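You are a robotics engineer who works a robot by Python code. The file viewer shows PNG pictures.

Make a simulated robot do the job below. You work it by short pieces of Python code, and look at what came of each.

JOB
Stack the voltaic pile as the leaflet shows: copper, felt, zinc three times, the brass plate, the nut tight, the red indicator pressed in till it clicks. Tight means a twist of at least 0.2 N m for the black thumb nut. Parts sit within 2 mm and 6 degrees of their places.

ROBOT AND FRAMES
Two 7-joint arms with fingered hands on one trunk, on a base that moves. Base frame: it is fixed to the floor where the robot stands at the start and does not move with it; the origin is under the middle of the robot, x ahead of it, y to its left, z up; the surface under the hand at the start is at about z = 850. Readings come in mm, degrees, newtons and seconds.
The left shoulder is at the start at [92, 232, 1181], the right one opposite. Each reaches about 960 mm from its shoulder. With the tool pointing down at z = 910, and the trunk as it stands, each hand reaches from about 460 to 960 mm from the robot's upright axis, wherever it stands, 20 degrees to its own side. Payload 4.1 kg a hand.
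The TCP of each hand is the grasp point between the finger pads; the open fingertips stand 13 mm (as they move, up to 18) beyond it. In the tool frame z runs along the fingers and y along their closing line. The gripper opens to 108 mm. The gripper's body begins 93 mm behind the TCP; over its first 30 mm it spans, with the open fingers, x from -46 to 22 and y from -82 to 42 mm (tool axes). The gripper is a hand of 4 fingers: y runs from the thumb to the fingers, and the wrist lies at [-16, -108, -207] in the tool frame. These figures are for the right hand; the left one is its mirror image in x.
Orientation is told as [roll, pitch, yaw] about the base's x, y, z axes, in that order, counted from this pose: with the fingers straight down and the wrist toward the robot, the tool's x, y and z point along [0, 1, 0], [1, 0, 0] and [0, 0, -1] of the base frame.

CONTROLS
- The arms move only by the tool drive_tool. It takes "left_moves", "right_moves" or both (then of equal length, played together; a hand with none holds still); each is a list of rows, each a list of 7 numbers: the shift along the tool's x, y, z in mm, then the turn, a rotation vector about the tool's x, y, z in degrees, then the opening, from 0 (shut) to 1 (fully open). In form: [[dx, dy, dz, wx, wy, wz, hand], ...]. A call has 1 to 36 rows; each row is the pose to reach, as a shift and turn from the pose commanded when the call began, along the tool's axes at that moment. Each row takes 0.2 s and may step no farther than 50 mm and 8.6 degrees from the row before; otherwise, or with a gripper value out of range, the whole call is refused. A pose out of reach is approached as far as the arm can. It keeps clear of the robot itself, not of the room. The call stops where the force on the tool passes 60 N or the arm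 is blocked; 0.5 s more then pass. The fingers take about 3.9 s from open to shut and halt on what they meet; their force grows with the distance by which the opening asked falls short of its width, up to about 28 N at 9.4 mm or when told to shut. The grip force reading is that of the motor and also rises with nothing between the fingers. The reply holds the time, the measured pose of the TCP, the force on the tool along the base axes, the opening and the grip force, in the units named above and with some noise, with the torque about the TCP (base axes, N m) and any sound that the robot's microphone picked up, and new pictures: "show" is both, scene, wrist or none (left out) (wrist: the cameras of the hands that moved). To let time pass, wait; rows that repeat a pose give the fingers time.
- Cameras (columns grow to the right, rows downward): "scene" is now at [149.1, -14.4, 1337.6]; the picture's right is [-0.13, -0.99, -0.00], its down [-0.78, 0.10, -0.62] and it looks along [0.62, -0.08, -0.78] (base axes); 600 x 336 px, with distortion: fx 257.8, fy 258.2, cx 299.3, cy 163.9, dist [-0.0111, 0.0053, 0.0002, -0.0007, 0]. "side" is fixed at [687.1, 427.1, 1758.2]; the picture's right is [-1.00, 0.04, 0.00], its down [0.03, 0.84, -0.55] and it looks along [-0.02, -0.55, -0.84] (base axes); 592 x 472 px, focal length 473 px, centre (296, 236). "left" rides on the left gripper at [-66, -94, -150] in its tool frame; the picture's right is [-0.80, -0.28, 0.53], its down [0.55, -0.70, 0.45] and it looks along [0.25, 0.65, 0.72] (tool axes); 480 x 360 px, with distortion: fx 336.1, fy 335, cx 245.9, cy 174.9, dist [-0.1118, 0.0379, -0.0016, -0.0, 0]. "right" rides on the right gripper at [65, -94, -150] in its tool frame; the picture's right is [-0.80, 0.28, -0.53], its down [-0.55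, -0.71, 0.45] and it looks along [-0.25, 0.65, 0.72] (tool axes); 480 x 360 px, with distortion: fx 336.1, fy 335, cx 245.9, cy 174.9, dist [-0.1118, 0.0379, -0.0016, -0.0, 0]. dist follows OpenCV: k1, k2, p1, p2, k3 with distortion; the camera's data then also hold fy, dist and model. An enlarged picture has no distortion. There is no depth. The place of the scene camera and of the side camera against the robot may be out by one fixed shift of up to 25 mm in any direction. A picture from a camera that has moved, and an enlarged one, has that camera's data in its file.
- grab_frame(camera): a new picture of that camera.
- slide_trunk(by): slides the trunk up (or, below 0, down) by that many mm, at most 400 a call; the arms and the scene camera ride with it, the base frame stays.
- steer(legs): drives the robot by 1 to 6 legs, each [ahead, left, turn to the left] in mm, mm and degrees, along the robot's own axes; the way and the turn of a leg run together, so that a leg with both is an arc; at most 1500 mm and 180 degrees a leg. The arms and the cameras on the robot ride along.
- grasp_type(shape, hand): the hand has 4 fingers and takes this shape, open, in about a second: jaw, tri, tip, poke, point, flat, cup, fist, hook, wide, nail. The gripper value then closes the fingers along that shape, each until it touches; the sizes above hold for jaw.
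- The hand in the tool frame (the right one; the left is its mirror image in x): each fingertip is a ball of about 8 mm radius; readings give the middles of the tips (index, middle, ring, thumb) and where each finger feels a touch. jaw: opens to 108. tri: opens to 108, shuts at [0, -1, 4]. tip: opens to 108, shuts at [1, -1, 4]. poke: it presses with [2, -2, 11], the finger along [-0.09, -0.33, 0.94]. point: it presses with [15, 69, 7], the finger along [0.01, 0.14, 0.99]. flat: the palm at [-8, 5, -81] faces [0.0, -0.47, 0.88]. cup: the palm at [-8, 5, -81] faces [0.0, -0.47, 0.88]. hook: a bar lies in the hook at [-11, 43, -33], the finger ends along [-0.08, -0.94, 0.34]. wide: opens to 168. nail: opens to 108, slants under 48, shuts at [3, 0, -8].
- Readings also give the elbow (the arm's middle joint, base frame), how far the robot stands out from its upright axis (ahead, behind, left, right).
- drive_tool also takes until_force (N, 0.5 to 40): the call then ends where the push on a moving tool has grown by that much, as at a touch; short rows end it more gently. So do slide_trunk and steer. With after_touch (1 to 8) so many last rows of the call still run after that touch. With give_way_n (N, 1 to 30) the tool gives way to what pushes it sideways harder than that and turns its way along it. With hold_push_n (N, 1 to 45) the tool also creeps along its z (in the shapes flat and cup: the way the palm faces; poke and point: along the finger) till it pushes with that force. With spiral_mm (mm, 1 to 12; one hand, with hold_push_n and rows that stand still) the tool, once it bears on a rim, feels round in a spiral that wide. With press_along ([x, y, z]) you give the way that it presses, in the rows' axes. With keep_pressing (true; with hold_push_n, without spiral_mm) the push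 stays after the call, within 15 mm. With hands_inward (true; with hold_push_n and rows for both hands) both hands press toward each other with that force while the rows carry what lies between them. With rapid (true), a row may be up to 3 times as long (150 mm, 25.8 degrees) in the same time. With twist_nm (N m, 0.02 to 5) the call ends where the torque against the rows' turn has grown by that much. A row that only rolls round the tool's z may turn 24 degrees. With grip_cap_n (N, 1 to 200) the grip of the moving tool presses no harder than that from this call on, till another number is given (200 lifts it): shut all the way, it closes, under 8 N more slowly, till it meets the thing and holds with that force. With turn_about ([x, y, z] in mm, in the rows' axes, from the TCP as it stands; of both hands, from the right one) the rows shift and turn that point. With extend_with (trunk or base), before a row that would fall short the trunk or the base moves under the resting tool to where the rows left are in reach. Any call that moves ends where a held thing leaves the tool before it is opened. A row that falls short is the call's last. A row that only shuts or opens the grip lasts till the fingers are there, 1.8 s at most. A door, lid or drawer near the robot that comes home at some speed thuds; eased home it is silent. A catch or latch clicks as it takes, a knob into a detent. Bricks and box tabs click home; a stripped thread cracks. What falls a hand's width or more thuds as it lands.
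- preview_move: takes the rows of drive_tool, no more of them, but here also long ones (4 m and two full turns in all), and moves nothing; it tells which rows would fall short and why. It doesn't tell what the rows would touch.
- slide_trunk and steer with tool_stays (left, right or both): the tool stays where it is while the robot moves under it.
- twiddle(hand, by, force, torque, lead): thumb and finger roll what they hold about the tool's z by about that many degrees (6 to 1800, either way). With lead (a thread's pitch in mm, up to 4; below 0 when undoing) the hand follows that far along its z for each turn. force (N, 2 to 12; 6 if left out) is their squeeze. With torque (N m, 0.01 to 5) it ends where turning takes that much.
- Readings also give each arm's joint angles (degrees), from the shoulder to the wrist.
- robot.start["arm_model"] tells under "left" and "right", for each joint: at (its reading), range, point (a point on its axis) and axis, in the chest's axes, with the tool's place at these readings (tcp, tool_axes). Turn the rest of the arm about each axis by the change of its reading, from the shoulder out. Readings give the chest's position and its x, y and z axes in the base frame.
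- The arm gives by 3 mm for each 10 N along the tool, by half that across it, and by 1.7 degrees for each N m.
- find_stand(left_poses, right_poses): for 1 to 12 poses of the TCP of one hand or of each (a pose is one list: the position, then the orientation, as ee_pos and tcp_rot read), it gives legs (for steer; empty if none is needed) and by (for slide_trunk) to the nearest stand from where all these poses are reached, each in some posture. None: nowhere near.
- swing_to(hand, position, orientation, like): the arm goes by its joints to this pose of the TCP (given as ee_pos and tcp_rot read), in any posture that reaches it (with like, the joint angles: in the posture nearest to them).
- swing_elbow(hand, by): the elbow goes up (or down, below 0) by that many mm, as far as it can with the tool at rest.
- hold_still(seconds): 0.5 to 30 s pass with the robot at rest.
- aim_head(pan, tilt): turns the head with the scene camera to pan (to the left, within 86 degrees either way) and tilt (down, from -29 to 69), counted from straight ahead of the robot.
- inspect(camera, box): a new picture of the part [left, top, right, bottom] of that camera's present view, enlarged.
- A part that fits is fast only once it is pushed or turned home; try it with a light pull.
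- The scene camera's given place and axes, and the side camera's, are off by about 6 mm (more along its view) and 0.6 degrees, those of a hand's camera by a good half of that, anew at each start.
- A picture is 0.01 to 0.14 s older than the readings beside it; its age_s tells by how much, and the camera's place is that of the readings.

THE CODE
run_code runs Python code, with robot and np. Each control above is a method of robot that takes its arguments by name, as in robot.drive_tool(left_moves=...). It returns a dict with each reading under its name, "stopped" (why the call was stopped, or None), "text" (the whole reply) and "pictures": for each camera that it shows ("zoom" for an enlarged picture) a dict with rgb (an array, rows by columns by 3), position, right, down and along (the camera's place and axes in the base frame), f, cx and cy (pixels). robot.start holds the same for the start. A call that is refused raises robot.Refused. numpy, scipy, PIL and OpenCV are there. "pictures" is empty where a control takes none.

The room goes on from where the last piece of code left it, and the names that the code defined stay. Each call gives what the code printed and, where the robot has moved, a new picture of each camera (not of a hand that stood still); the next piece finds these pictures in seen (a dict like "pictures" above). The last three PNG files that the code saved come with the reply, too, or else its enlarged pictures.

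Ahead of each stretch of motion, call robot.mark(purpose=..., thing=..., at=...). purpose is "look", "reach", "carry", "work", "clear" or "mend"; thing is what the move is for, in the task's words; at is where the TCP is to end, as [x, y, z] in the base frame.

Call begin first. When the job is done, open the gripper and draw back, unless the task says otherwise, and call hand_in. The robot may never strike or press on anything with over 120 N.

Request:
begin()

```text
The code runs in /workdir/runs/start0.
t: 0.0
left_ee_pos: [673.5, -28.7, 1144.2]
left_tcp_rot: [0.0, 0.1, 0.0]
left_ft_force: [0.1, 0.0, -0.6]
left_wrist_torque: [-0.01, 0.04, 0.03]
left_width: 107.5
left_finger_force: 0.0
left_shape: jaw
left_fingertips: [[-8.7, 60.8, 4.0], [10.1, 61.3, 3.4], [27.7, 61.8, -0.3], [7.6, -60.9, 1.8]]
left_joint angles: [97.7, 36.1, -66.7, 100.7, 67.0, -93.0, 83.2]
left_elbow: [456.8, 304.8, 1264.7]
right_ee_pos: [503.3, -448.1, 1134.6]
right_tcp_rot: [0.0, 0.1, -0.1]
right_ft_force: [-0.2, 0.4, 0.3]
right_wrist_torque: [-0.02, -0.02, 0.03]
right_width: 108.2
right_finger_force: 0.0
right_shape: jaw
right_fingertips: [[8.8, 61.3, 4.1], [-9.6, 62.0, 4.9], [-28.2, 62.7, -0.3], [-6.4, -61.0, 1.9]]
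right_joint angles: [17.9, 131.3, -14.9, 129.0, 102.0, -39.5, 40.7]
right_elbow: [59.9, -529.5, 1409.5]
trunk travel left (down, up): [-664.0, 276.0]
robot x, y, heading: [0.4, 0.6, -0.4]
stands out: [756.0, 289.0, 363.0, 617.0]
chest position: [3.6, -1.7, 1156.2]
chest axes: [[1.0, 0.0, -0.0035], [0.0, 1.0, 0.0016], [0.0035, -0.0016, 1.0]]
head pan, tilt: [-7.3, 51.2]
at 0 s; pictures: scene, right, left, side
```

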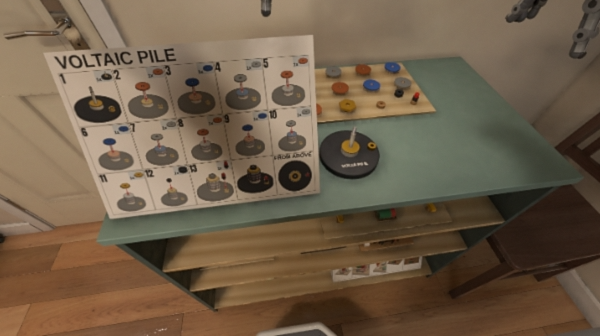

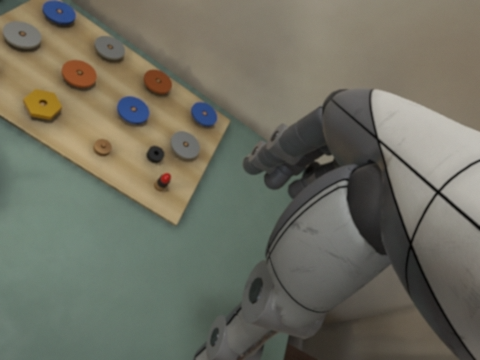

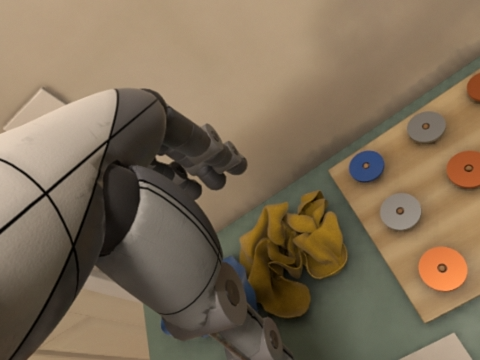

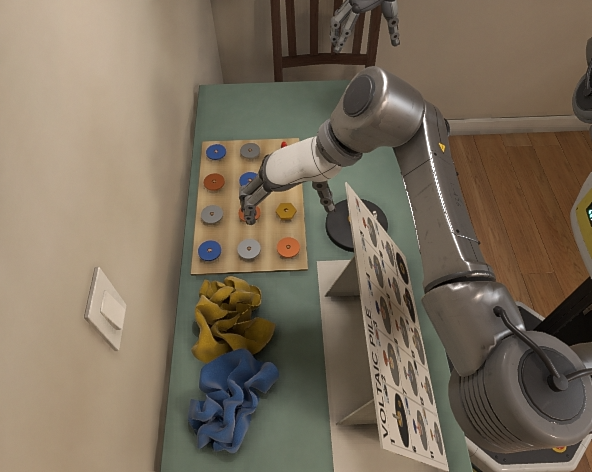

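```python
from PIL import Image
import cv2
def save(p,name):
    Image.fromarray(np.asarray(p['rgb']).astype(np.uint8)).save(name)
def insp(cam,box,name):
    r=robot.inspect(camera=cam,box=box)
    p=r['pictures']['zoom']; save(p,name); return p
z1=insp('scene',[50,50,190,140],'a.png')
z2=insp('scene',[180,45,320,135],'b.png')
z3=insp('scene',[80,115,220,215],'c.png')
print({k:(v if k!='rgb' else v.shape) for k,v in z1.items()})
print(robot.start.keys())
print(robot.start['arm_model'])
```

```text
{'position': array([ 149.1,  -14.4, 1337.6]), 'right': array([-0.1279, -0.9918, -0.0012]), 'down': array([-0.7754,  0.1007, -0.6234]), 'along': array([ 0.6184, -0.0788, -0.7819]), 'f': 946.6, 'cx': 960.3, 'cy': 419.7, 'age_s': 0.023, 'rgb': (332, 600, 3)}
dict_keys(['stopped', 'text', 't', 'left_ee_pos', 'left_tcp_rot', 'left_ft_force', 'left_wrist_torque', 'left_width', 'left_finger_force', 'left_shape', 'left_fingertips', 'left_joint angles', 'left_elbow', 'right_ee_pos', 'right_tcp_rot', 'right_ft_force', 'right_wrist_torque', 'right_width', 'right_finger_force', 'right_shape', 'right_fingertips', 'right_joint angles', 'right_elbow', 'trunk travel left (down, up)', 'robot x, y, heading', 'stands out', 'chest position', 'chest axes', 'head pan, tilt', 'pictures', 'arm_model'])
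{'left': {'at': [97.7, 36.11, -66.65, 100.68, 67.0, -92.98, 83.19], 'range': [[-66.0, 170.0], [-23.0, 147.0], [-147.0, 147.0], [2.0, 144.0], [-164.0, 164.0], [-115.0, 115.0], [-172.0, 172.0]], 'point': [[65.9, 167.5, 0.3], [87.4, 233.9, 23.8], [195.0, 265.2, 49.0], [453.6, 308.1, 113.0], [490.8, 206.2, 132.9], [556.5, -8.4, 198.1], [589.9, -8.5, 154.4]], 'axis': [[0.001, -0.9558, -0.294], [-0.1373, -0.2913, 0.9467], [-0.9367, -0.2727, -0.2198], [0.2538, -0.0959, -0.9625], [-0.0636, 0.9913, -0.1156], [-0.7893, -0.1208, -0.6021], [-0.6066, 0.0014, 0.795]], 'slides': [False, False, False, False, False, False, False], 'tcp': [666.0, -25.0, -8.2], 'tool_axes': [[-0.0009, 1.0, -0.0024], [1.0, 0.0009, 0.0061], [0.0061, -0.0024, -1.0]]}, 'right': {'at': [17.95, 131.33, -14.88, 128.96, 101.99, -39.52, 40.68], 'range': [[-66.0, 170.0], [-23.0, 147.0], [-147.0, 147.0], [2.0, 144.0], [-164.0, 164.0], [-115.0, 115.0], [-172.0, 172.0]], 'point': [[65.9, -163.8, 0.8], [72.6, -237.1, 2.0], [57.9, -323.9, 75.7], [54.8, -528.9, 251.2], [161.2, -505.2, 235.1], [386.2, -461.5, 188.8], [419.5, -461.6, 145.1]], 'axis': [[-0.001, -0.9549, 0.2971], [-0.9503, -0.0915, -0.2976], [-0.1283, -0.7557, 0.6422], [-0.0302, 0.6502, 0.7591], [0.8515, 0.4145, -0.3212], [0.5183, -0.7579, 0.3962], [0.6064, -0.0009, -0.7951]], 'slides': [False, False, False, False, False, False, False], 'tcp': [495.6, -445.6, -17.5], 'tool_axes': [[-0.0001, 1.0, -0.0012], [1.0, 0.0001, 0.0058], [0.0058, -0.0012, -1.0]]}}
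at 0 s; pictures: a.png, b.png, c.png
```

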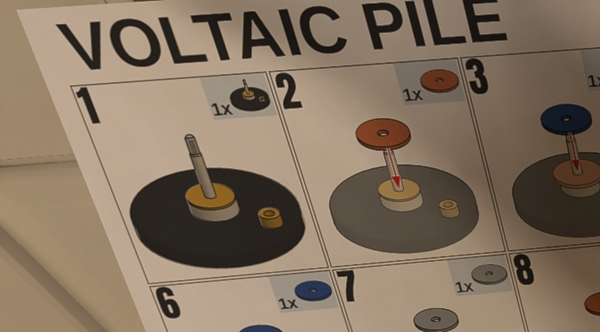

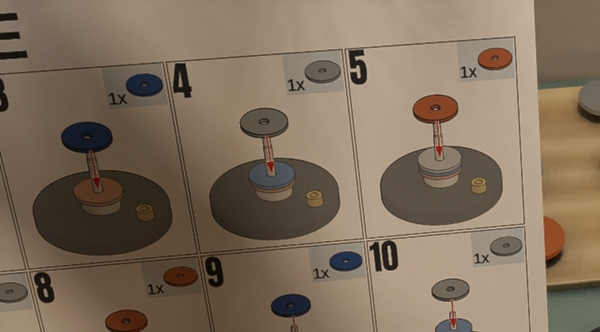

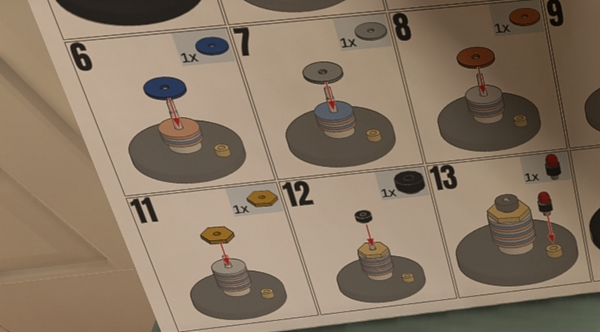

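```python
z1=insp('scene',[190,145,320,210],'a.png')
z2=insp('scene',[305,120,405,185],'b.png')
z3=insp('scene',[315,55,445,125],'c.png')
```

```text
at 0 s; pictures: a.png, b.png, c.png
```

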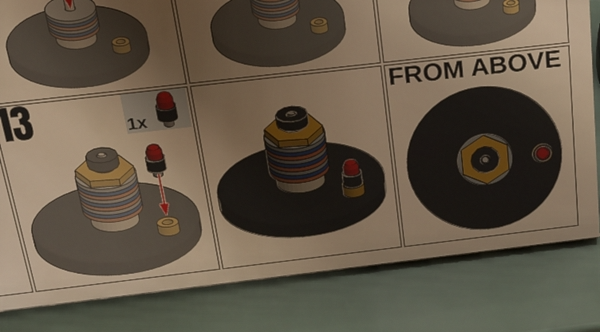

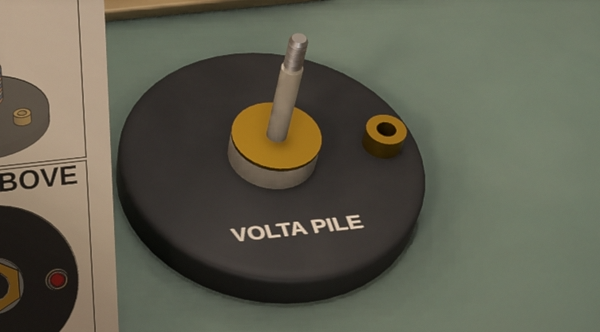

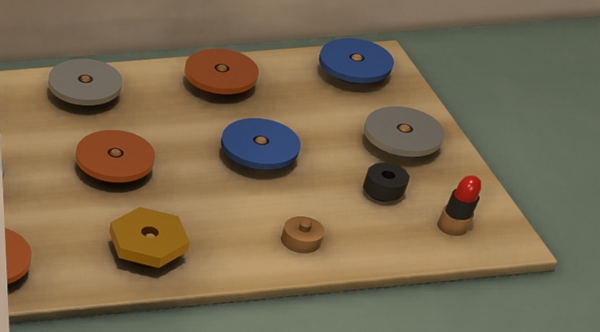

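```python
z4=insp('side',[185,130,325,280],'a.png')
z5=insp('right',[80,90,240,230],'b.png')
z6=insp('left',[330,100,480,300],'c.png')
```

```text
at 0 s; pictures: a.png, b.png, c.png
```

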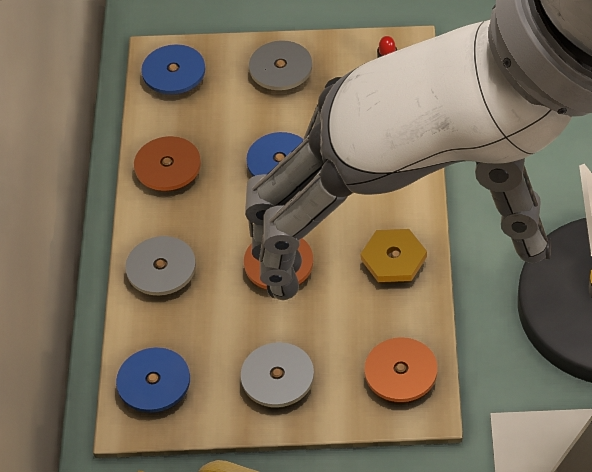

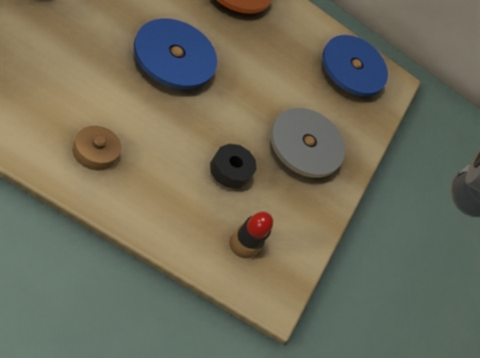

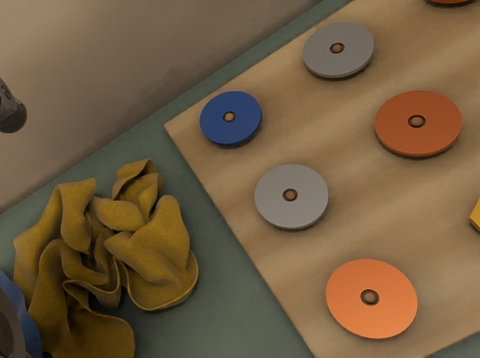

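```python
P0=robot.start['pictures']
for k,p in P0.items(): print(k,{a:(v if a!='rgb' else v.shape) for a,v in p.items()})
def ray(p,u,v):
    if 'dist' in p and p['dist'] is not None:
        K=np.array([[p['f'],0,p['cx']],[0,p.get('fy',p['f']),p['cy']],[0,0,1.]])
        x,y=cv2.undistortPoints(np.array([[[u,v]]],float),K,np.array(p['dist'],float))[0,0]
    else:
        x=(u-p['cx'])/p['f']; y=(v-p['cy'])/p.get('fy',p['f'])
    d=x*np.array(p['right'])+y*np.array(p['down'])+np.array(p['along'])
    return np.array(p['position'],float),d/np.linalg.norm(d)
def proj(p,X):
    X=np.atleast_2d(X)-np.array(p['position'])
    c=np.stack([X@np.array(p['right']),X@np.array(p['down']),X@np.array(p['along'])],1)
    if 'dist' in p and p['dist'] is not None:
        K=np.array([[p['f'],0,p['cx']],[0,p.get('fy',p['f']),p['cy']],[0,0,1.]])
        return cv2.projectPoints(c,np.zeros(3),np.zeros(3),K,np.array(p['dist'],float))[0][:,0]
    return np.stack([c[:,0]/c[:,2]*p['f']+p['cx'],c[:,1]/c[:,2]*p.get('fy',p['f'])+p['cy']],1)
def onz(p,u,v,z):
    o,d=ray(p,u,v); return o+d*(z-o[2])/d[2]
def tri(rs):
    A=np.zeros((3,3));b=np.zeros(3)
    for o,d in rs:
        M=np.eye(3)-np.outer(d,d);A+=M;b+=M@o
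    X=np.linalg.solve(A,b)
    return X,[round(float(np.linalg.norm(np.cross(X-o,d))),1) for o,d in rs]
np.set_printoptions(precision=2,suppress=True,linewidth=150)
# blue far right
print(tri([ray(z3,357,57),ray(z4,173,67),ray(z5,357,63)]))
print(tri([ray(z3,404,128),ray(z4,280,63),ray(z5,309,141)]))
print(tri([ray(z3,261,140),ray(z4,279,157),ray(z5,177,51)]))
print(tri([ray(z3,85,78),ray(z4,160,263),ray(z6,337,47)]))
print(tri([ray(z3,115,152),ray(z6,417,121)]))
print(tri([ray(z4,401,367),ray(z6,370,297)]))
print(tri([ray(z4,153,378),ray(z6,230,116)]))
s1=insp('scene',[330,122,390,160],'a.png')
s2=insp('scene',[372,76,432,112],'b.png')
s3=insp('right',[130,125,210,200],'c.png')
```

```text
scene {'position': array([ 149.1,  -14.4, 1337.6]), 'right': array([-0.1279, -0.9918, -0.0012]), 'down': array([-0.7754,  0.1007, -0.6234]), 'along': array([ 0.6184, -0.0788, -0.7819]), 'f': 257.8, 'cx': 299.3, 'cy': 163.9, 'fy': 258.2, 'dist': array([-0.0111,  0.0053,  0.0002, -0.0007,  0.    ]), 'model': 'radial', 'age_s': 0.023, 'rgb': (336, 600, 3)}
right {'position': array([ 409.7, -383.8, 1283.8]), 'right': array([ 0.2841, -0.7981,  0.5312]), 'down': array([-0.7067, -0.5488, -0.4466]), 'along': array([ 0.648 , -0.2485, -0.72  ]), 'f': 336.1, 'cx': 245.9, 'cy': 174.9, 'fy': 335.0, 'dist': array([-0.1118,  0.0379, -0.0016, -0.    ,  0.    ]), 'model': 'radial', 'age_s': 0.017, 'rgb': (360, 480, 3)}
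left {'position': array([ 580.4,  -95.1, 1295.3]), 'right': array([-0.2834, -0.7977, -0.5322]), 'down': array([-0.7053,  0.5494, -0.4479]), 'along': array([ 0.6497,  0.2484, -0.7185]), 'f': 336.1, 'cx': 245.9, 'cy': 174.9, 'fy': 335.0, 'dist': array([-0.1118,  0.0379, -0.0016, -0.    ,  0.    ]), 'model': 'radial', 'age_s': 0.017, 'rgb': (360, 480, 3)}
side {'position': array([ 687.1,  427.1, 1758.2]), 'right': array([-0.9993,  0.0369,  0.    ]), 'down': array([ 0.0309,  0.8355, -0.5486]), 'along': array([-0.0203, -0.5482, -0.8361]), 'f': 472.7, 'cx': 296.0, 'cy': 236.0, 'age_s': 0.027, 'rgb': (472, 592, 3)}
(array([ 855.81, -410.16,  879.79]), [11.1, 2.1, 12.8])
(array([ 769.61, -410.31,  881.  ]), [10.4, 2.7, 12.6])
(array([ 769.64, -314.22,  880.18]), [10.6, 1.9, 11.9])
(array([ 849.8 , -212.62,  888.65]), [5.8, 5.3, 9.8])
(array([ 748.43, -207.68,  907.71]), [1.2, 1.2])
(array([ 680.93, -124.88,  872.15]), [2.8, 2.8])
(array([ 855.35, -124.84,  865.47]), [3.6, 3.6])
at 0 s; pictures: a.png, b.png, c.png
```

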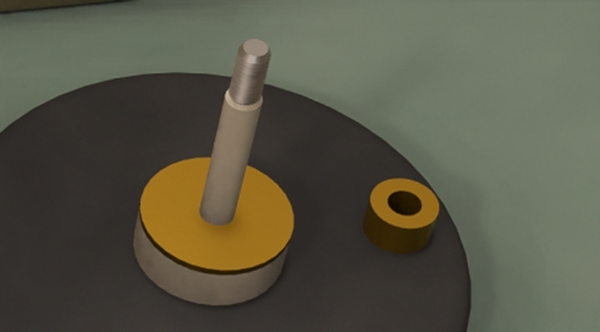

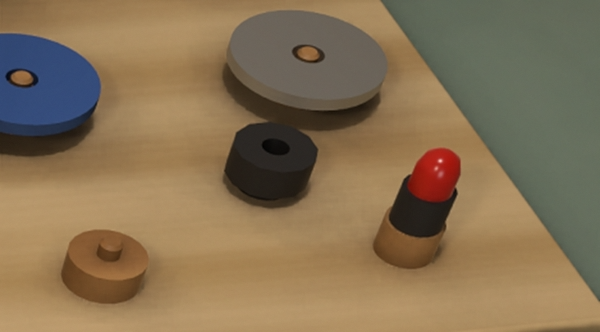

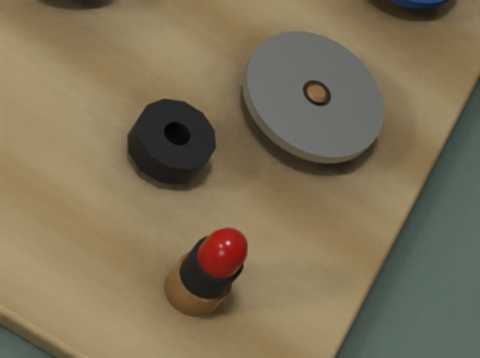

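```python
from scipy import ndimage as ndi
def zoomat(cam,u,v,k=6):
    W,H={'scene':(600,336),'side':(592,472),'left':(480,360),'right':(480,360)}[cam]
    w,h=W/k,H/k
    l=min(max(u-w/2,0),W-w); t=min(max(v-h/2,0),H-h)
    return robot.inspect(camera=cam,box=[int(round(l)),int(round(t)),int(round(l+w)),int(round(t+h))])['pictures']['zoom']
def z2full(z,u,v,full):
    o,d=ray(z,u,v); return proj(full,o+d*500)[0]
rough={
 'scene':(z3,{'Z1':(85,78),'C1':(221,68),'B1':(357,57),'C2':(115,152),'B2':(261,140),'Z2':(404,128),'BR':(149,231)}),
 'side':(z4,{'B1':(173,67),'Z2':(280,63),'C1':(166,161),'B2':(279,157),'Z1':(160,263),'BR':(393,252),'B3':(153,378),'Z3':(277,372),'C3':(401,367)}),
 'left':(z6,{'Z1':(337,47),'B3':(230,116),'C2':(417,121),'Z3':(290,195),'C3':(370,297)}),
 'right':(P0['right'],{'B1':(204,114),'C1':(157,81),'Z1':(109,47),'B3':(59,12),'Z2':(185,145),'B2':(133,109),'C2':(79,72),'Z3':(22,34),'BR':(42,102)})}
obs={};tiles=[]
for cam,(zz,dd) in rough.items():
    for n,(u,v) in dd.items():
        o,d=ray(zz,u,v); X=o+d*(875-o[2])/d[2]
        uf,vf=proj(P0[cam],X)[0]
        z=zoomat(cam,uf,vf)
        uc,vc=proj(z,X)[0]
        rpx=z['f']/((X-o)@z['along'])  # px per mm
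        im=cv2.GaussianBlur(z['rgb'].astype(np.float32),(0,0),0.8)
        yy,xx=np.mgrid[:im.shape[0],:im.shape[1]]
        rr=np.hypot(xx-uc,yy-vc)/rpx
        col=np.median(im[(rr>9)&(rr<11)],0)
        df=np.linalg.norm(im-col,axis=2)/np.linalg.norm(col)
        m=(df>0.3)&(rr<9.5)
        lab,nn=ndi.label(ndi.binary_closing(m,iterations=2))
        m=lab==(1+np.argmax(ndi.sum(m,lab,range(1,nn+1))))
        pts=cv2.convexHull(np.argwhere(m)[:,::-1].astype(np.int32))
        mm=np.zeros(m.shape,np.uint8);cv2.fillConvexPoly(mm,pts,1)
        cs,_=cv2.findContours(mm,cv2.RETR_EXTERNAL,cv2.CHAIN_APPROX_NONE)
        e=cv2.fitEllipse(cs[0])
        obs[(cam,n)]=(z,e[0])
        t=z['rgb'].astype(np.uint8).copy();cv2.ellipse(t,e,(0,255,0),1)
        t=cv2.getRectSubPix(t,(100,100),e[0]);tiles.append(t)
        print(cam,n,np.round(e[0],1),np.round(np.array(e[1])/rpx,1))
while len(tiles)%8: tiles.append(np.zeros_like(tiles[0]))
Image.fromarray(np.vstack([np.hstack(tiles[i:i+8]) for i in range(0,len(tiles),8)])).save('a.png')
f1=insp('side',[310,0,420,70],'b.png')
f2=insp('scene',[490,0,600,65],'c.png')
```

```text
scene Z1 [302.1 165.4] [ 5.3 10.5]
scene C1 [300.  163.8] [ 4.9 10.5]
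scene B1 [296. 168.] [ 5.3 10.3]
scene C2 [299.9 165.9] [ 6.1 10.4]
scene B2 [297.3 167.9] [ 6.  10.6]
scene Z2 [298.4 164.6] [ 5.5 10.9]
scene BR [302.5 166.5] [ 5.4 10.9]
side B1 [295.3 235. ] [ 7.5 10.3]
side Z2 [296.  236.4] [ 7.4 10.3]
side C1 [298.6 234.4] [ 7.8 10.4]
side B2 [301.5 241.2] [13.3 15.9]
side Z1 [298.  237.6] [ 8.2 10.5]
side BR [295.8 236.2] [ 8.  10.1]
side B3 [295.9 236.5] [ 8.6 10.6]
side Z3 [295.8 235.6] [ 8.7 10.5]
side C3 [294.7 237.6] [ 8.7 10.3]
left Z1 [233.5 182.4] [ 8.4 11.7]
left B3 [235.7 181.9] [ 8.6 10.8]
left C2 [408.6 179.8] [ 9.  12.3]
left Z3 [235.  175.1] [ 9.4 11.1]
left C3 [247.3 176.1] [10.  12.2]
right B1 [246.3 176.4] [ 6.8 10.1]
right C1 [251.7 179.6] [ 6.8 10.4]
right Z1 [250.7 181. ] [ 6.7 11.2]
right B3 [241.9  74.1] [ 6.4 12.3]
right Z2 [246.6 175.4] [ 7.5 10.1]
right B2 [248.2 182.3] [ 7.6 10.8]
right C2 [248.3 185. ] [ 7.3 11.4]
right Z3 [139.7 175.4] [ 7.  12.6]
right BR [251.  184.2] [ 7.5 12. ]
at 0 s; pictures: a.png, b.png, c.png
```

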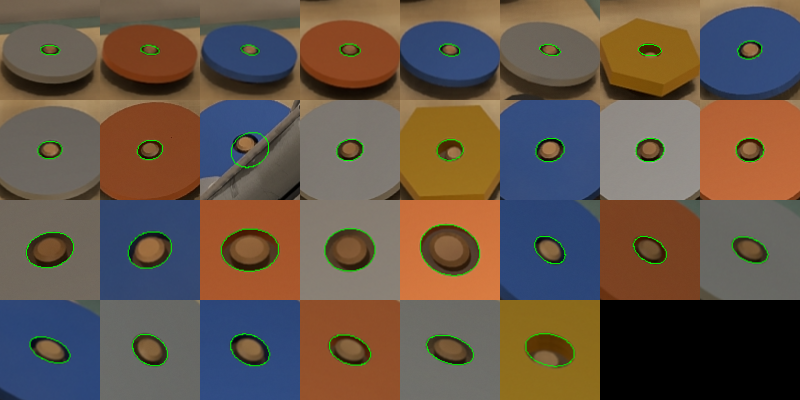

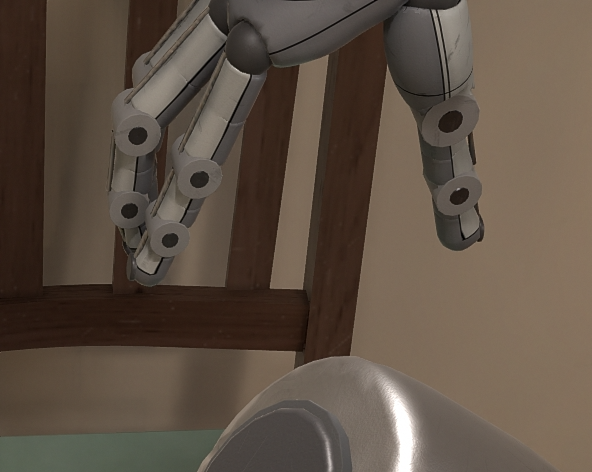

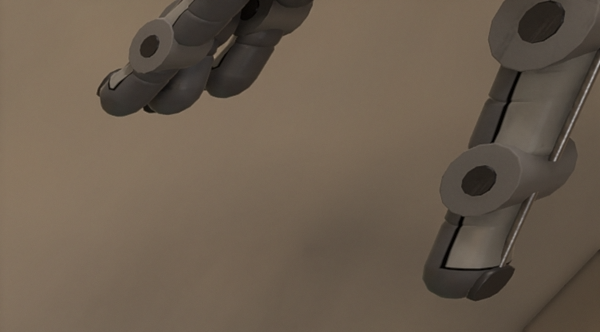

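```python
from scipy.spatial.transform import Rotation as Rot
from scipy.optimize import least_squares
R0=np.array([[0,1,0],[1,0,0],[0,0,-1.]]).T
def Rof(rpy): return Rot.from_euler('xyz',rpy,degrees=True).as_matrix()@R0
def rpyof(R): return Rot.from_matrix(R@R0.T).as_euler('xyz',degrees=True)
def tips(r,h): return np.array(r[h+'_ee_pos'])+np.array(r[h+'_fingertips'])@Rof(r[h+'_tcp_rot']).T
S=robot.start
obs.pop(('side','B2'),None)
TR=tips(S,'right');TL=tips(S,'left')
print(proj(f1,TR),proj(f2,TR),proj(z4,TL))
fo=[('side',f1,(458,229),TR[3]),('side',f1,(150,266),TR[0]),('scene',f2,(462,266),TR[3]),('scene',f2,(124,94),TR[0])]
cams=['scene','side','left','right'];names=sorted({n for c,n in obs})
def corr(p,dp,dr):
    q=dict(p);M=Rot.from_rotvec(np.radians(dr)).as_matrix()
    q['position']=p['position']+dp
    for k in('right','down','along'): q[k]=M@p[k]
    return q
def unpack(x):
    sh=x[24:27]
    C={c:(x[6*i:6*i+3]+(sh if i<2 else 0),x[6*i+3:6*i+6]) for i,c in enumerate(cams)}
    return C,{n:x[27+3*i:30+3*i] for i,n in enumerate(names)}
def res(x):
    C,X=unpack(x);r=[]
    for (c,n),(z,uv) in obs.items():
        q=corr(z,*C[c]);d=(X[n]-q['position'])@q['along']
        r+=list((proj(q,X[n])[0]-uv)*d/z['f']/0.3)
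    for c,z,uv,T in fo:
        q=corr(z,*C[c]);d=(T-q['position'])@q['along']
        r+=list((proj(q,T)[0]-uv)*d/z['f']/2)
    for i in range(4):
        k=1 if i<2 else .6
        r+=list(x[6*i:6*i+3]/(4*k))+list(x[6*i+3:6*i+6]/(.4*k))
    r+=list(x[24:27]/12)
    for g in 'BCZ':
        zs=np.array([X[g+str(i)][2] for i in(1,2,3)]);r+=list((zs-zs.mean())/.1)
    return np.array(r)
x0=np.r_[np.zeros(27),np.concatenate([tri([ray(z,*uv) for (c,m),(z,uv) in obs.items() if m==n])[0] for n in names])]
sol=least_squares(res,x0);CC,XX=unpack(sol.x)
sd=np.sqrt(np.diag(np.linalg.inv(sol.jac.T@sol.jac)))
print(sol.cost,len(sol.fun));print(CC,sol.x[24:27])
for i,n in enumerate(names): print(n,XX[n],sd[27+3*i:30+3*i])
g1=insp('right',[220,120,340,210],'a.png')
g2=insp('side',[310,180,410,270],'b.png')
print(proj(g1,TR))
```

```text
[[154.21 297.24]
 [148.39 270.11]
 [143.71 229.97]
 [458.4  261.25]] [[109.95 154.86]
 [156.33 153.21]
 [214.7  133.64]
 [432.25 335.78]] [[300.86 241.72]
 [299.47 270.56]
 [297.61 294.76]
 [538.05 257.36]]
4.568374070220068 102
{'scene': (array([ -4.65,   0.6 , -17.67]), array([-0.11,  0.15, -0.28])), 'side': (array([ -3.98,  -3.88, -18.21]), array([-0.1 , -0.09, -0.05])), 'left': (array([ 1.42,  0.93, -0.21]), array([ 0.11, -0.11, -0.01])), 'right': (array([0.69, 0.13, 1.66]), array([ 0.06, -0.22,  0.27]))} [ -4.08  -1.56 -17.  ]
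B1 [ 853.37 -410.09  870.18] [2.59 2.03 2.55]
B2 [ 767.48 -313.96  870.19] [2.11 1.65 2.55]
B3 [ 851.12 -120.02  870.18] [2.56 1.85 2.55]
BR [ 683.1  -218.49  873.73] [1.72 1.53 2.44]
C1 [ 852.65 -313.15  870.12] [2.54 1.76 2.54]
C2 [ 766.73 -217.99  870.13] [2.09 1.62 2.53]
C3 [ 680.66 -121.86  870.13] [1.75 1.71 2.54]
Z1 [ 851.85 -217.08  870.22] [2.53 1.72 2.54]
Z2 [ 768.22 -410.94  870.23] [2.13 1.92 2.53]
Z3 [ 765.9  -120.91  870.23] [2.12 1.76 2.53]
[[144.63 156.94]
 [226.48 215.67]
 [327.24 257.91]
 [-26.73 962.92]]
at 0 s; pictures: a.png, b.png
```

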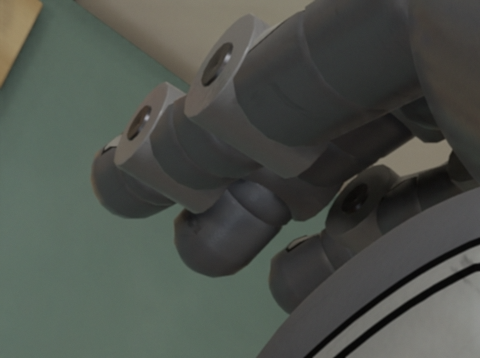

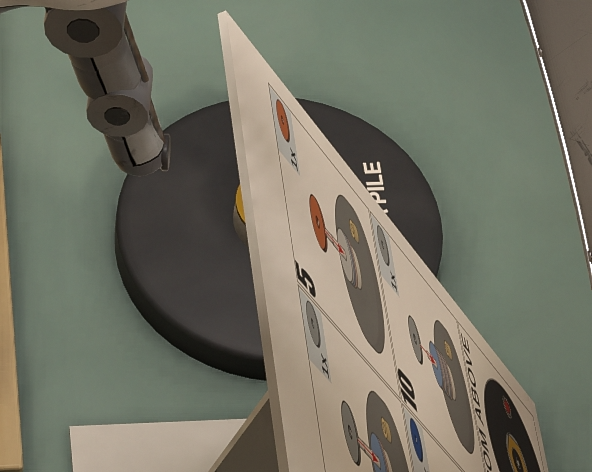

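```python
cs=lambda p:corr(p,*CC['scene']); cd=lambda p:corr(p,*CC['side']); cr=lambda p:corr(p,*CC['right'])
print('leaflet TR',tri([ray(cs(P0['scene']),313,35),ray(cd(g2),225,11)]))
print('leaflet TL',tri([ray(cs(P0['scene']),44,53),ray(cd(P0['side']),382,449)]))
print('leaflet BR',onz(cs(P0['scene']),320,193,850),'BL',onz(cs(P0['scene']),110,220,850))
print('table', [onz(cs(P0['scene']),u,v,850) for u,v in [(98,241),(583,178),(460,57)]])
print('nut top',tri([ray(cs(s2),275,147),ray(cr(s3),177,133)]))
print('ind red ball',tri([ray(cs(s2),438,170),ray(cr(s3),226,249)]))
print('peg top',tri([ray(cs(s2),111,244),ray(cr(z5),99,141)]))
print('board corner',tri([ray(cs(z3),555,262),ray(cr(z5),287,338),ray(cd(z4),434,26)]))
for z in (850,860,865,870):
    print(z,onz(cd(g2),115,240,z),onz(cd(g2),443,235,z), onz(cs(z2),275,303,z),onz(cs(z2),255,53,z))
for z in (875,880,885,890,895): print(z,'ped',onz(cs(s1),217,213,z),'sock',onz(cs(s1),404,203,z))
for z in (930,940,950,960,970): print(z,'top',onz(cs(s1),255,48,z),'sleeve',onz(cs(s1),243,98,z))
```

```text
leaflet TR (array([ 578.04,  -95.47, 1114.66]), [0.1, 0.1])
leaflet TL (array([ 575.32,  327.08, 1114.69]), [0.1, 0.1])
leaflet BR [429.57 -97.12 850.  ] BL [422.74 328.18 850.  ]
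table [array([380.45, 336.89, 850.  ]), array([ 389.75, -691.47,  850.  ]), array([ 912.36, -684.91,  850.  ])]
nut top (array([ 720.49, -380.82,  871.16]), [0.2, 0.2])
ind red ball (array([ 682.54, -411.68,  887.28]), [0.1, 0.1])
peg top (array([ 681.37, -314.59,  870.67]), [0.1, 0.1])
board corner (array([ 644.24, -460.21,  857.05]), [0.7, 1.2, 0.6])
850 [ 593.94 -187.8   850.  ] [ 450.71 -184.89  850.  ] [ 455.6 -170.3  850. ] [ 607.97 -199.67  850.  ]
860 [ 594.94 -180.93  860.  ] [ 453.32 -178.05  860.  ] [ 448.98 -166.97  860.  ] [ 598.11 -195.72  860.  ]
865 [ 595.44 -177.5   865.  ] [ 454.63 -174.64  865.  ] [ 445.67 -165.3   865.  ] [ 593.17 -193.74  865.  ]
870 [ 595.94 -174.07  870.  ] [ 455.94 -171.22  870.  ] [ 442.36 -163.64  870.  ] [ 588.24 -191.76  870.  ]
875 ped [ 530.05 -186.53  875.  ] sock [ 526.96 -237.16  875.  ]
880 ped [ 525.71 -184.58  880.  ] sock [ 522.66 -234.65  880.  ]
885 ped [ 521.38 -182.64  885.  ] sock [ 518.36 -232.14  885.  ]
890 ped [ 517.05 -180.7   890.  ] sock [ 514.06 -229.63  890.  ]
895 ped [ 512.71 -178.76  895.  ] sock [ 509.76 -227.12  895.  ]
930 top [ 535.25 -188.75  930.  ] sleeve [ 518.53 -181.17  930.  ]
940 top [ 525.23 -184.27  940.  ] sleeve [ 508.93 -176.88  940.  ]
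950 top [ 515.21 -179.78  950.  ] sleeve [ 499.34 -172.59  950.  ]
960 top [ 505.19 -175.29  960.  ] sleeve [ 489.75 -168.29  960.  ]
970 top [ 495.16 -170.81  970.  ] sleeve [ 480.15 -164.    970.  ]
at 0 s; pictures: none, as the robot has not moved
```

```python
def rect(p,O,ex,ey,half,s=5,halfy=None):
    halfy=halfy or half
    a=np.arange(-half*s,half*s+1)/s;b=np.arange(-halfy*s,halfy*s+1)/s
    A,B=np.meshgrid(a,b)
    X=np.array(O,float)+A.reshape(-1,1)*np.array(ex,float)+B.reshape(-1,1)*np.array(ey,float)
    uv=proj(p,X).astype(np.float32).reshape(len(b),len(a),2)
    return cv2.remap(p['rgb'].astype(np.uint8),uv[...,0],uv[...,1],cv2.INTER_CUBIC)
def grid(im,s=5,step=10):
    im=im.copy();o=im.copy();cy,cx=im.shape[0]//2,im.shape[1]//2
    for k in range(-30,31):
        c=(0,255,255) if k==0 else (0,255,0)
        cv2.line(o,(int(cx+k*s*step),0),(int(cx+k*s*step),im.shape[0]),c,1);cv2.line(o,(0,int(cy+k*s*step)),(im.shape[1],int(cy+k*s*step)),c,1)
    return cv2.addWeighted(im,.7,o,.3,0)
def gam(im,g=0.6): return (255*(im/255.)**g).astype(np.uint8)
lz=cs(zoomat('scene',278,176))
A=np.array([578.04,-95.47,1114.66]);ex=np.array([2.7,-422.5,0]);ex/=np.linalg.norm(ex);ey=np.array([429.57,-97.12,850])-A;ey-=ex*(ex@ey);ey/=np.linalg.norm(ey);nn=np.cross(ex,ey)
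o,d=ray(cs(P0['scene']),277,176);O=o+d*((A-o)@nn)/(d@nn)
Image.fromarray(gam(rect(lz,O,ex,ey,85,6,50))).save('a.png')
ims=[grid(rect(cd(obs[('side',n)][0]),XX[n],[0,-1,0],[-1,0,0],35)) for n in('BR','C3','B3')]
ims2=[grid(rect(cs(obs[('scene',n)][0]),XX[n],[0,-1,0],[-1,0,0],35)) for n in('BR','C2','B2')]
Image.fromarray(np.vstack([np.hstack(ims),np.hstack(ims2)])).save('b.png')
def vrect(p,O,half,s,halfy=None):
    d=np.array(O,float)-p['position'];d[2]=0;d/=np.linalg.norm(d)
    return rect(p,O,[d[1],-d[0],0],[0,0,-1],half,s,halfy)
Image.fromarray(np.hstack([grid(gam(vrect(cs(s1),[525,-184.3,910],25,8,40)),8,5),grid(gam(vrect(cs(s2),[682.5,-411.7,880],15,8,40)),8,5),grid(gam(vrect(cs(s2),[720.5,-380.8,870],15,8,40)),8,5),grid(gam(vrect(cs(s1),[527,-237.2,875],15,8,40)),8,5)])).save('c.png')
```

```text
at 0 s; pictures: a.png, b.png, c.png
```

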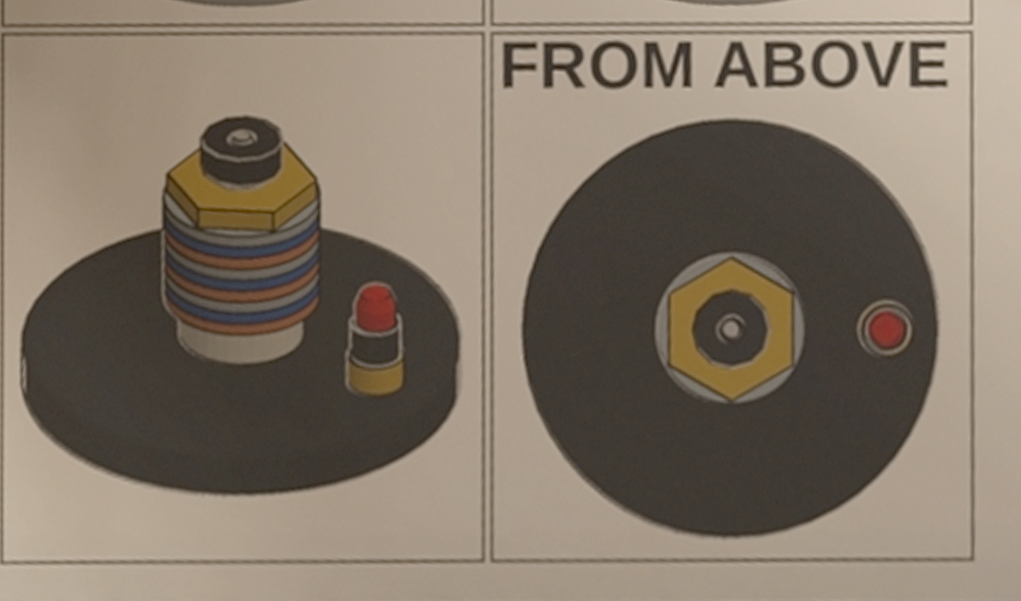

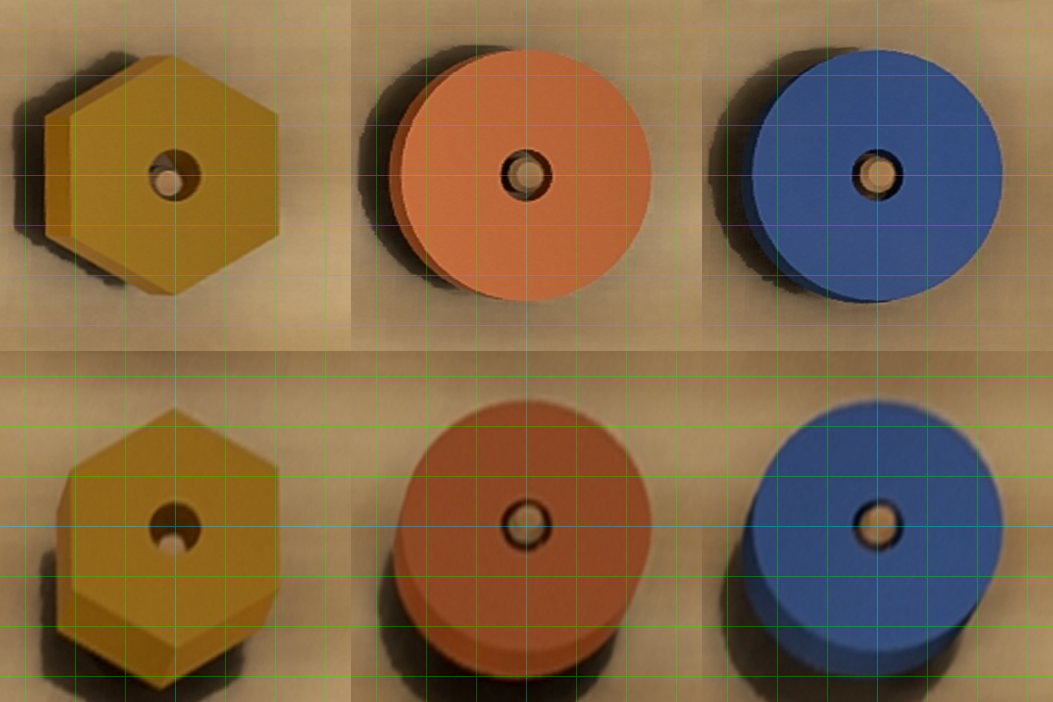

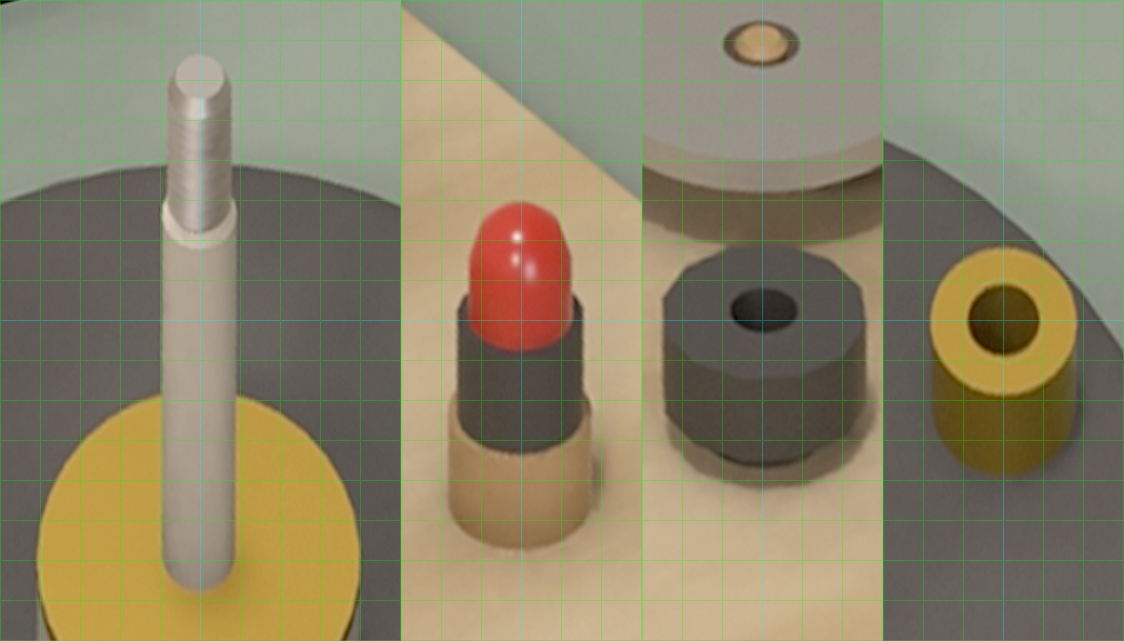

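```python
from scipy.spatial.transform import Slerp
cmd={'p':np.array(S['right_ee_pos'],float),'R':Rof(S['right_tcp_rot']),'g':1.0}
last=S
def row(p,R,g):
    return list(cmd['R'].T@(np.array(p,float)-cmd['p']))+list(np.degrees(Rot.from_matrix(cmd['R'].T@R).as_rotvec()))+[float(g)]
def plan(wps,R1=None,g1=None,vmax=40,acc=12,blend=30,rfrac=(0,1),gfrac=(0,1),v0=None):
    # polyline with rounded corners, trapezoid speed; returns list of (p,R,g)
    pts=[cmd['p']]+[np.array(w,float) for w in wps]
    R1=cmd['R'] if R1 is None else R1; g1=cmd['g'] if g1 is None else g1
    path=[pts[0]];vl=[vmax]
    for i in range(1,len(pts)):
        if i<len(pts)-1:
            a=pts[i]-pts[i-1];b=pts[i+1]-pts[i];la,lb=np.linalg.norm(a),np.linalg.norm(b)
            bl=blend[i-1] if hasattr(blend,'__len__') else blend
            A=pts[i]-a/la*min(bl,la*(.5 if i>1 else .9));B=pts[i]+b/lb*min(bl,lb*(.5 if i<len(pts)-2 else .9))
            s=path[-1]
            for t in np.linspace(0,1,30)[1:]: path.append(s+(A-s)*t);vl.append(vmax)
            vc=vmax if (a@b)/la/lb>.8 else min(vmax,max(14,bl*.8))
            for t in np.linspace(0,1,20)[1:]: path.append((1-t)**2*A+2*t*(1-t)*pts[i]+t*t*B);vl.append(vc)
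        else:
            s=path[-1]
            for t in np.linspace(0,1,60)[1:]: path.append(s+(pts[i]-s)*t);vl.append(vmax)
    path=np.array(path);ds=np.linalg.norm(np.diff(path,axis=0),axis=1)+1e-9;v=np.array(vl,float);v[0]=v[-1]=1
    for i in range(1,len(v)): v[i]=min(v[i],np.sqrt(v[i-1]**2+2*acc*ds[i-1]))
    for i in range(len(v)-2,-1,-1): v[i]=min(v[i],np.sqrt(v[i+1]**2+2*acc*ds[i]))
    T=np.r_[0,np.cumsum(2*ds/(v[1:]+v[:-1]))]
    rv=Rot.from_matrix(cmd['R'].T@R1).as_rotvec();ang=np.degrees(np.linalg.norm(rv))
    n=int(max(np.ceil(T[-1]),np.ceil(ang*1.5/8/(rfrac[1]-rfrac[0])),1))
    out=[]
    sm=lambda x:(lambda y:y*y*(3-2*y))(np.clip(x,0,1))
    for k in range(1,n+1):
        u=k/n
        p=np.array([np.interp(u*T[-1],T,path[:,j]) for j in range(3)])
        out.append((p,cmd['R']@Rot.from_rotvec(rv*sm((u-rfrac[0])/(rfrac[1]-rfrac[0]))).as_matrix(),cmd['g']+(g1-cmd['g'])*np.clip((u-gfrac[0])/(gfrac[1]-gfrac[0]),0,1)))
    return out
def brief(r):
    print('t',r['t'],'stopped',r['stopped'],'pos',r['right_ee_pos'],'rot',r['right_tcp_rot'],'F',r['right_ft_force'],'T',r['right_wrist_torque'],'w',r['right_width'],'gf',r['right_finger_force'])
    print('  tips',r['right_fingertips'],'q',r['right_joint angles'],'chest',r['chest position'])
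    ex={k:v for k,v in r.items() if k not in S}
    if ex: print('  ',ex)
def run(poses,**kw):
    global last
    r=robot.drive_tool(right_moves=[row(*q) for q in poses],**kw);last=r
    if r['stopped'] or any(k in kw for k in('hold_push_n','give_way_n')):
        cmd.update(p=np.array(r['right_ee_pos'],float),R=Rof(r['right_tcp_rot']),g=poses[-1][2])
    else: cmd.update(p=np.array(poses[-1][0],float),R=poses[-1][1],g=poses[-1][2])
    brief(r);return r
RY=lambda y:Rof([0,0,y])
for n in names:
    print(n,robot.preview_move(right_moves=[row(XX[n]+[0,0,80],RY(55),.7),row(XX[n]+[0,0,5],RY(55),.7),row([525,-184,970],RY(55),.7),row([525,-184,888],RY(55),.7)])['text'][:300])
```

```text
B1 right hand would fall short: row 1, 2 (row 1: the arm is stretched; short by 33.0 mm and 5.0 degrees; another posture of the arm reaches the last pose; with extend_with the robot looks for a place from which the rows are in reach)
right fingertips at the last pose, as now bent (base frame): [[551.0,
B2 every row is in reach
right fingertips at the last pose, as now bent (base frame): [[551.0, -129.0, 886.0], [567.0, -139.0, 886.0], [582.0, -149.0, 890.0], [494.0, -238.0, 887.0]]
B3 every row is in reach
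right fingertips at the last pose, as now bent (base frame): [[551.0, -129.0, 886.0], [567.0, -139.0, 886.0], [582.0, -149.0, 890.0], [494.0, -238.0, 887.0]]
BR every row is in reach
right fingertips at the last pose, as now bent (base frame): [[551.0, -129.0, 886.0], [567.0, -139.0, 886.0], [582.0, -149.0, 890.0], [494.0, -238.0, 887.0]]
C1 right hand would fall short: row 1, 2 (row 1: the arm is stretched; short by 5.0 mm and 1.0 degrees; another posture of the arm reaches the last pose; with extend_with the robot looks for a place from which the rows are in reach)
right fingertips at the last pose, as now bent (base frame): [[551.0, 
C2 every row is in reach
right fingertips at the last pose, as now bent (base frame): [[551.0, -129.0, 886.0], [567.0, -139.0, 886.0], [582.0, -149.0, 890.0], [494.0, -238.0, 887.0]]
C3 every row is in reach
right fingertips at the last pose, as now bent (base frame): [[551.0, -129.0, 886.0], [567.0, -139.0, 886.0], [582.0, -149.0, 890.0], [494.0, -238.0, 887.0]]
Z1 every row is in reach
right fingertips at the last pose, as now bent (base frame): [[551.0, -129.0, 886.0], [567.0, -139.0, 886.0], [582.0, -149.0, 890.0], [494.0, -238.0, 887.0]]
Z2 every row is in reach
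right fingertips at the last pose, as now bent (base frame): [[551.0, -129.0, 886.0], [567.0, -139.0, 886.0], [582.0, -149.0, 890.0], [494.0, -238.0, 887.0]]
Z3 every row is in reach
right fingertips at the last pose, as now bent (base frame): [[551.0, -129.0, 886.0], [567.0, -139.0, 886.0], [582.0, -149.0, 890.0], [494.0, -238.0, 887.0]]
at 0 s; pictures: scene, side
```

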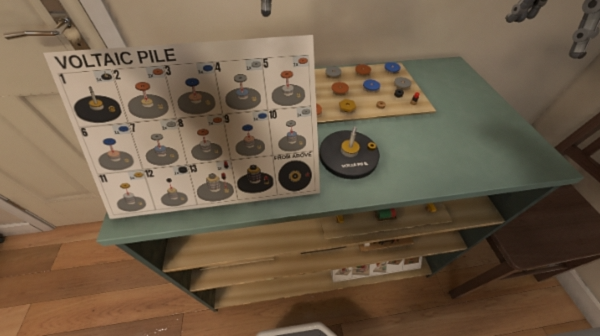

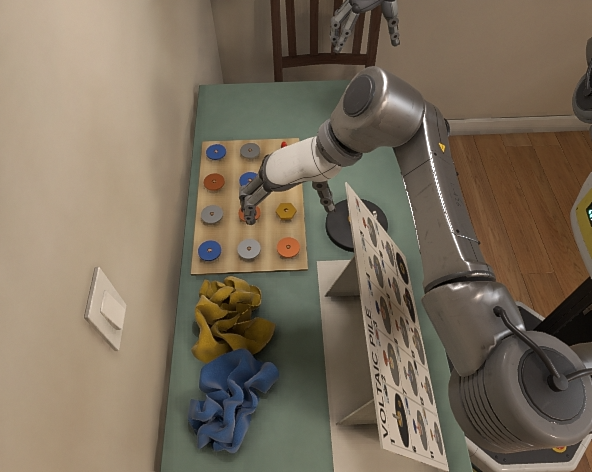

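```python
robot.mark(purpose='reach',thing='copper disc',at=[766,-218,875])
r=robot.grasp_type(shape='tri',hand='right');brief(r)
tgt=XX['C2']+[0,0,45]
ps=plan([tgt+[-10,-15,40],tgt],RY(55),0.66,blend=35,rfrac=(0,.9))
print(len(ps))
r=run(ps);print(r['text'])
```

```text
t 0.9 stopped None pos [502.9, -447.9, 1134.4] rot [0.1, 0.1, -0.1] F [-0.8, -0.1, 0.7] T [-0.01, 0.02, 0.03] w 105.6 gf 0.0
  tips [[10.2, 61.2, 4.6], [-9.6, 62.0, 4.9], [-28.1, -8.2, -58.6], [-6.4, -61.0, 1.9]] q [18.0, 131.3, -14.9, 129.0, 102.1, -39.6, 40.7] chest [3.5, -1.7, 1156.2]
15
t 3.2 stopped None pos [681.1, -297.8, 1010.6] rot [0.2, -0.2, 39.4] F [-1.0, -0.7, 0.6] T [-0.03, -0.01, 0.0] w 87.5 gf 0.0
  tips [[9.0, 51.2, 5.4], [-10.1, 50.0, 4.5], [-26.4, -7.7, -60.0], [-5.9, -48.2, 3.0]] q [-65.7, 146.3, 59.0, 95.4, 124.9, -29.9, -9.4] chest [5.0, -2.8, 1156.7]
   {'right hand out of reach, approached as far as the arm can': 'row 9 (row 9: joint 1, 2 at its end (1 is at the shoulder); short by 12.0 mm and 2.0 degrees)', "right joints allow a turn about the tool's z of": [0.0, 0.0]}
t: 3.2
left_ee_pos: [673.1, -29.5, 1143.5]
left_tcp_rot: [0.1, 0.1, -0.1]
left_ft_force: [0.2, 0.0, 0.0]
left_wrist_torque: [0.01, 0.02, -0.02]
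left_width: 107.5
left_finger_force: 0.1
left_shape: jaw
left_fingertips: [[-8.7, 60.8, 4.0], [10.1, 61.3, 3.4], [27.7, 61.8, -0.3], [7.6, -60.9, 1.8]]
left_joint angles: [97.9, 36.1, -66.6, 100.9, 67.1, -93.2, 83.4]
left_elbow: [458.9, 305.9, 1268.9]
right_ee_pos: [681.1, -297.8, 1010.6]
right_tcp_rot: [0.2, -0.2, 39.4]
right_ft_force: [-1.0, -0.7, 0.6]
right_wrist_torque: [-0.03, -0.01, 0.0]
right_width: 87.5
right_finger_force: 0.0
right_shape: tri
right_fingertips: [[9.0, 51.2, 5.4], [-10.1, 50.0, 4.5], [-26.4, -7.7, -60.0], [-5.9, -48.2, 3.0]]
right_joint angles: [-65.7, 146.3, 59.0, 95.4, 124.9, -29.9, -9.4]
right_elbow: [296.1, -476.1, 1341.9]
right hand out of reach, approached as far as the arm can: row 9 (row 9: joint 1, 2 at its end (1 is at the shoulder); short by 12.0 mm and 2.0 degrees)
right joints allow a turn about the tool's z of: [0.0, 0.0]
trunk travel left (down, up): [-664.0, 276.0]
robot x, y, heading: [0.4, 0.6, -0.4]
stands out: [755.0, 289.0, 362.0, 563.0]
chest position: [5.0, -2.8, 1156.7]
chest axes: [[1.0, -0.0001, -0.0047], [0.0001, 1.0, 0.0015], [0.0047, -0.0015, 1.0]]
head pan, tilt: [-7.3, 51.2]
at 3 s; pictures: scene, right, side
```

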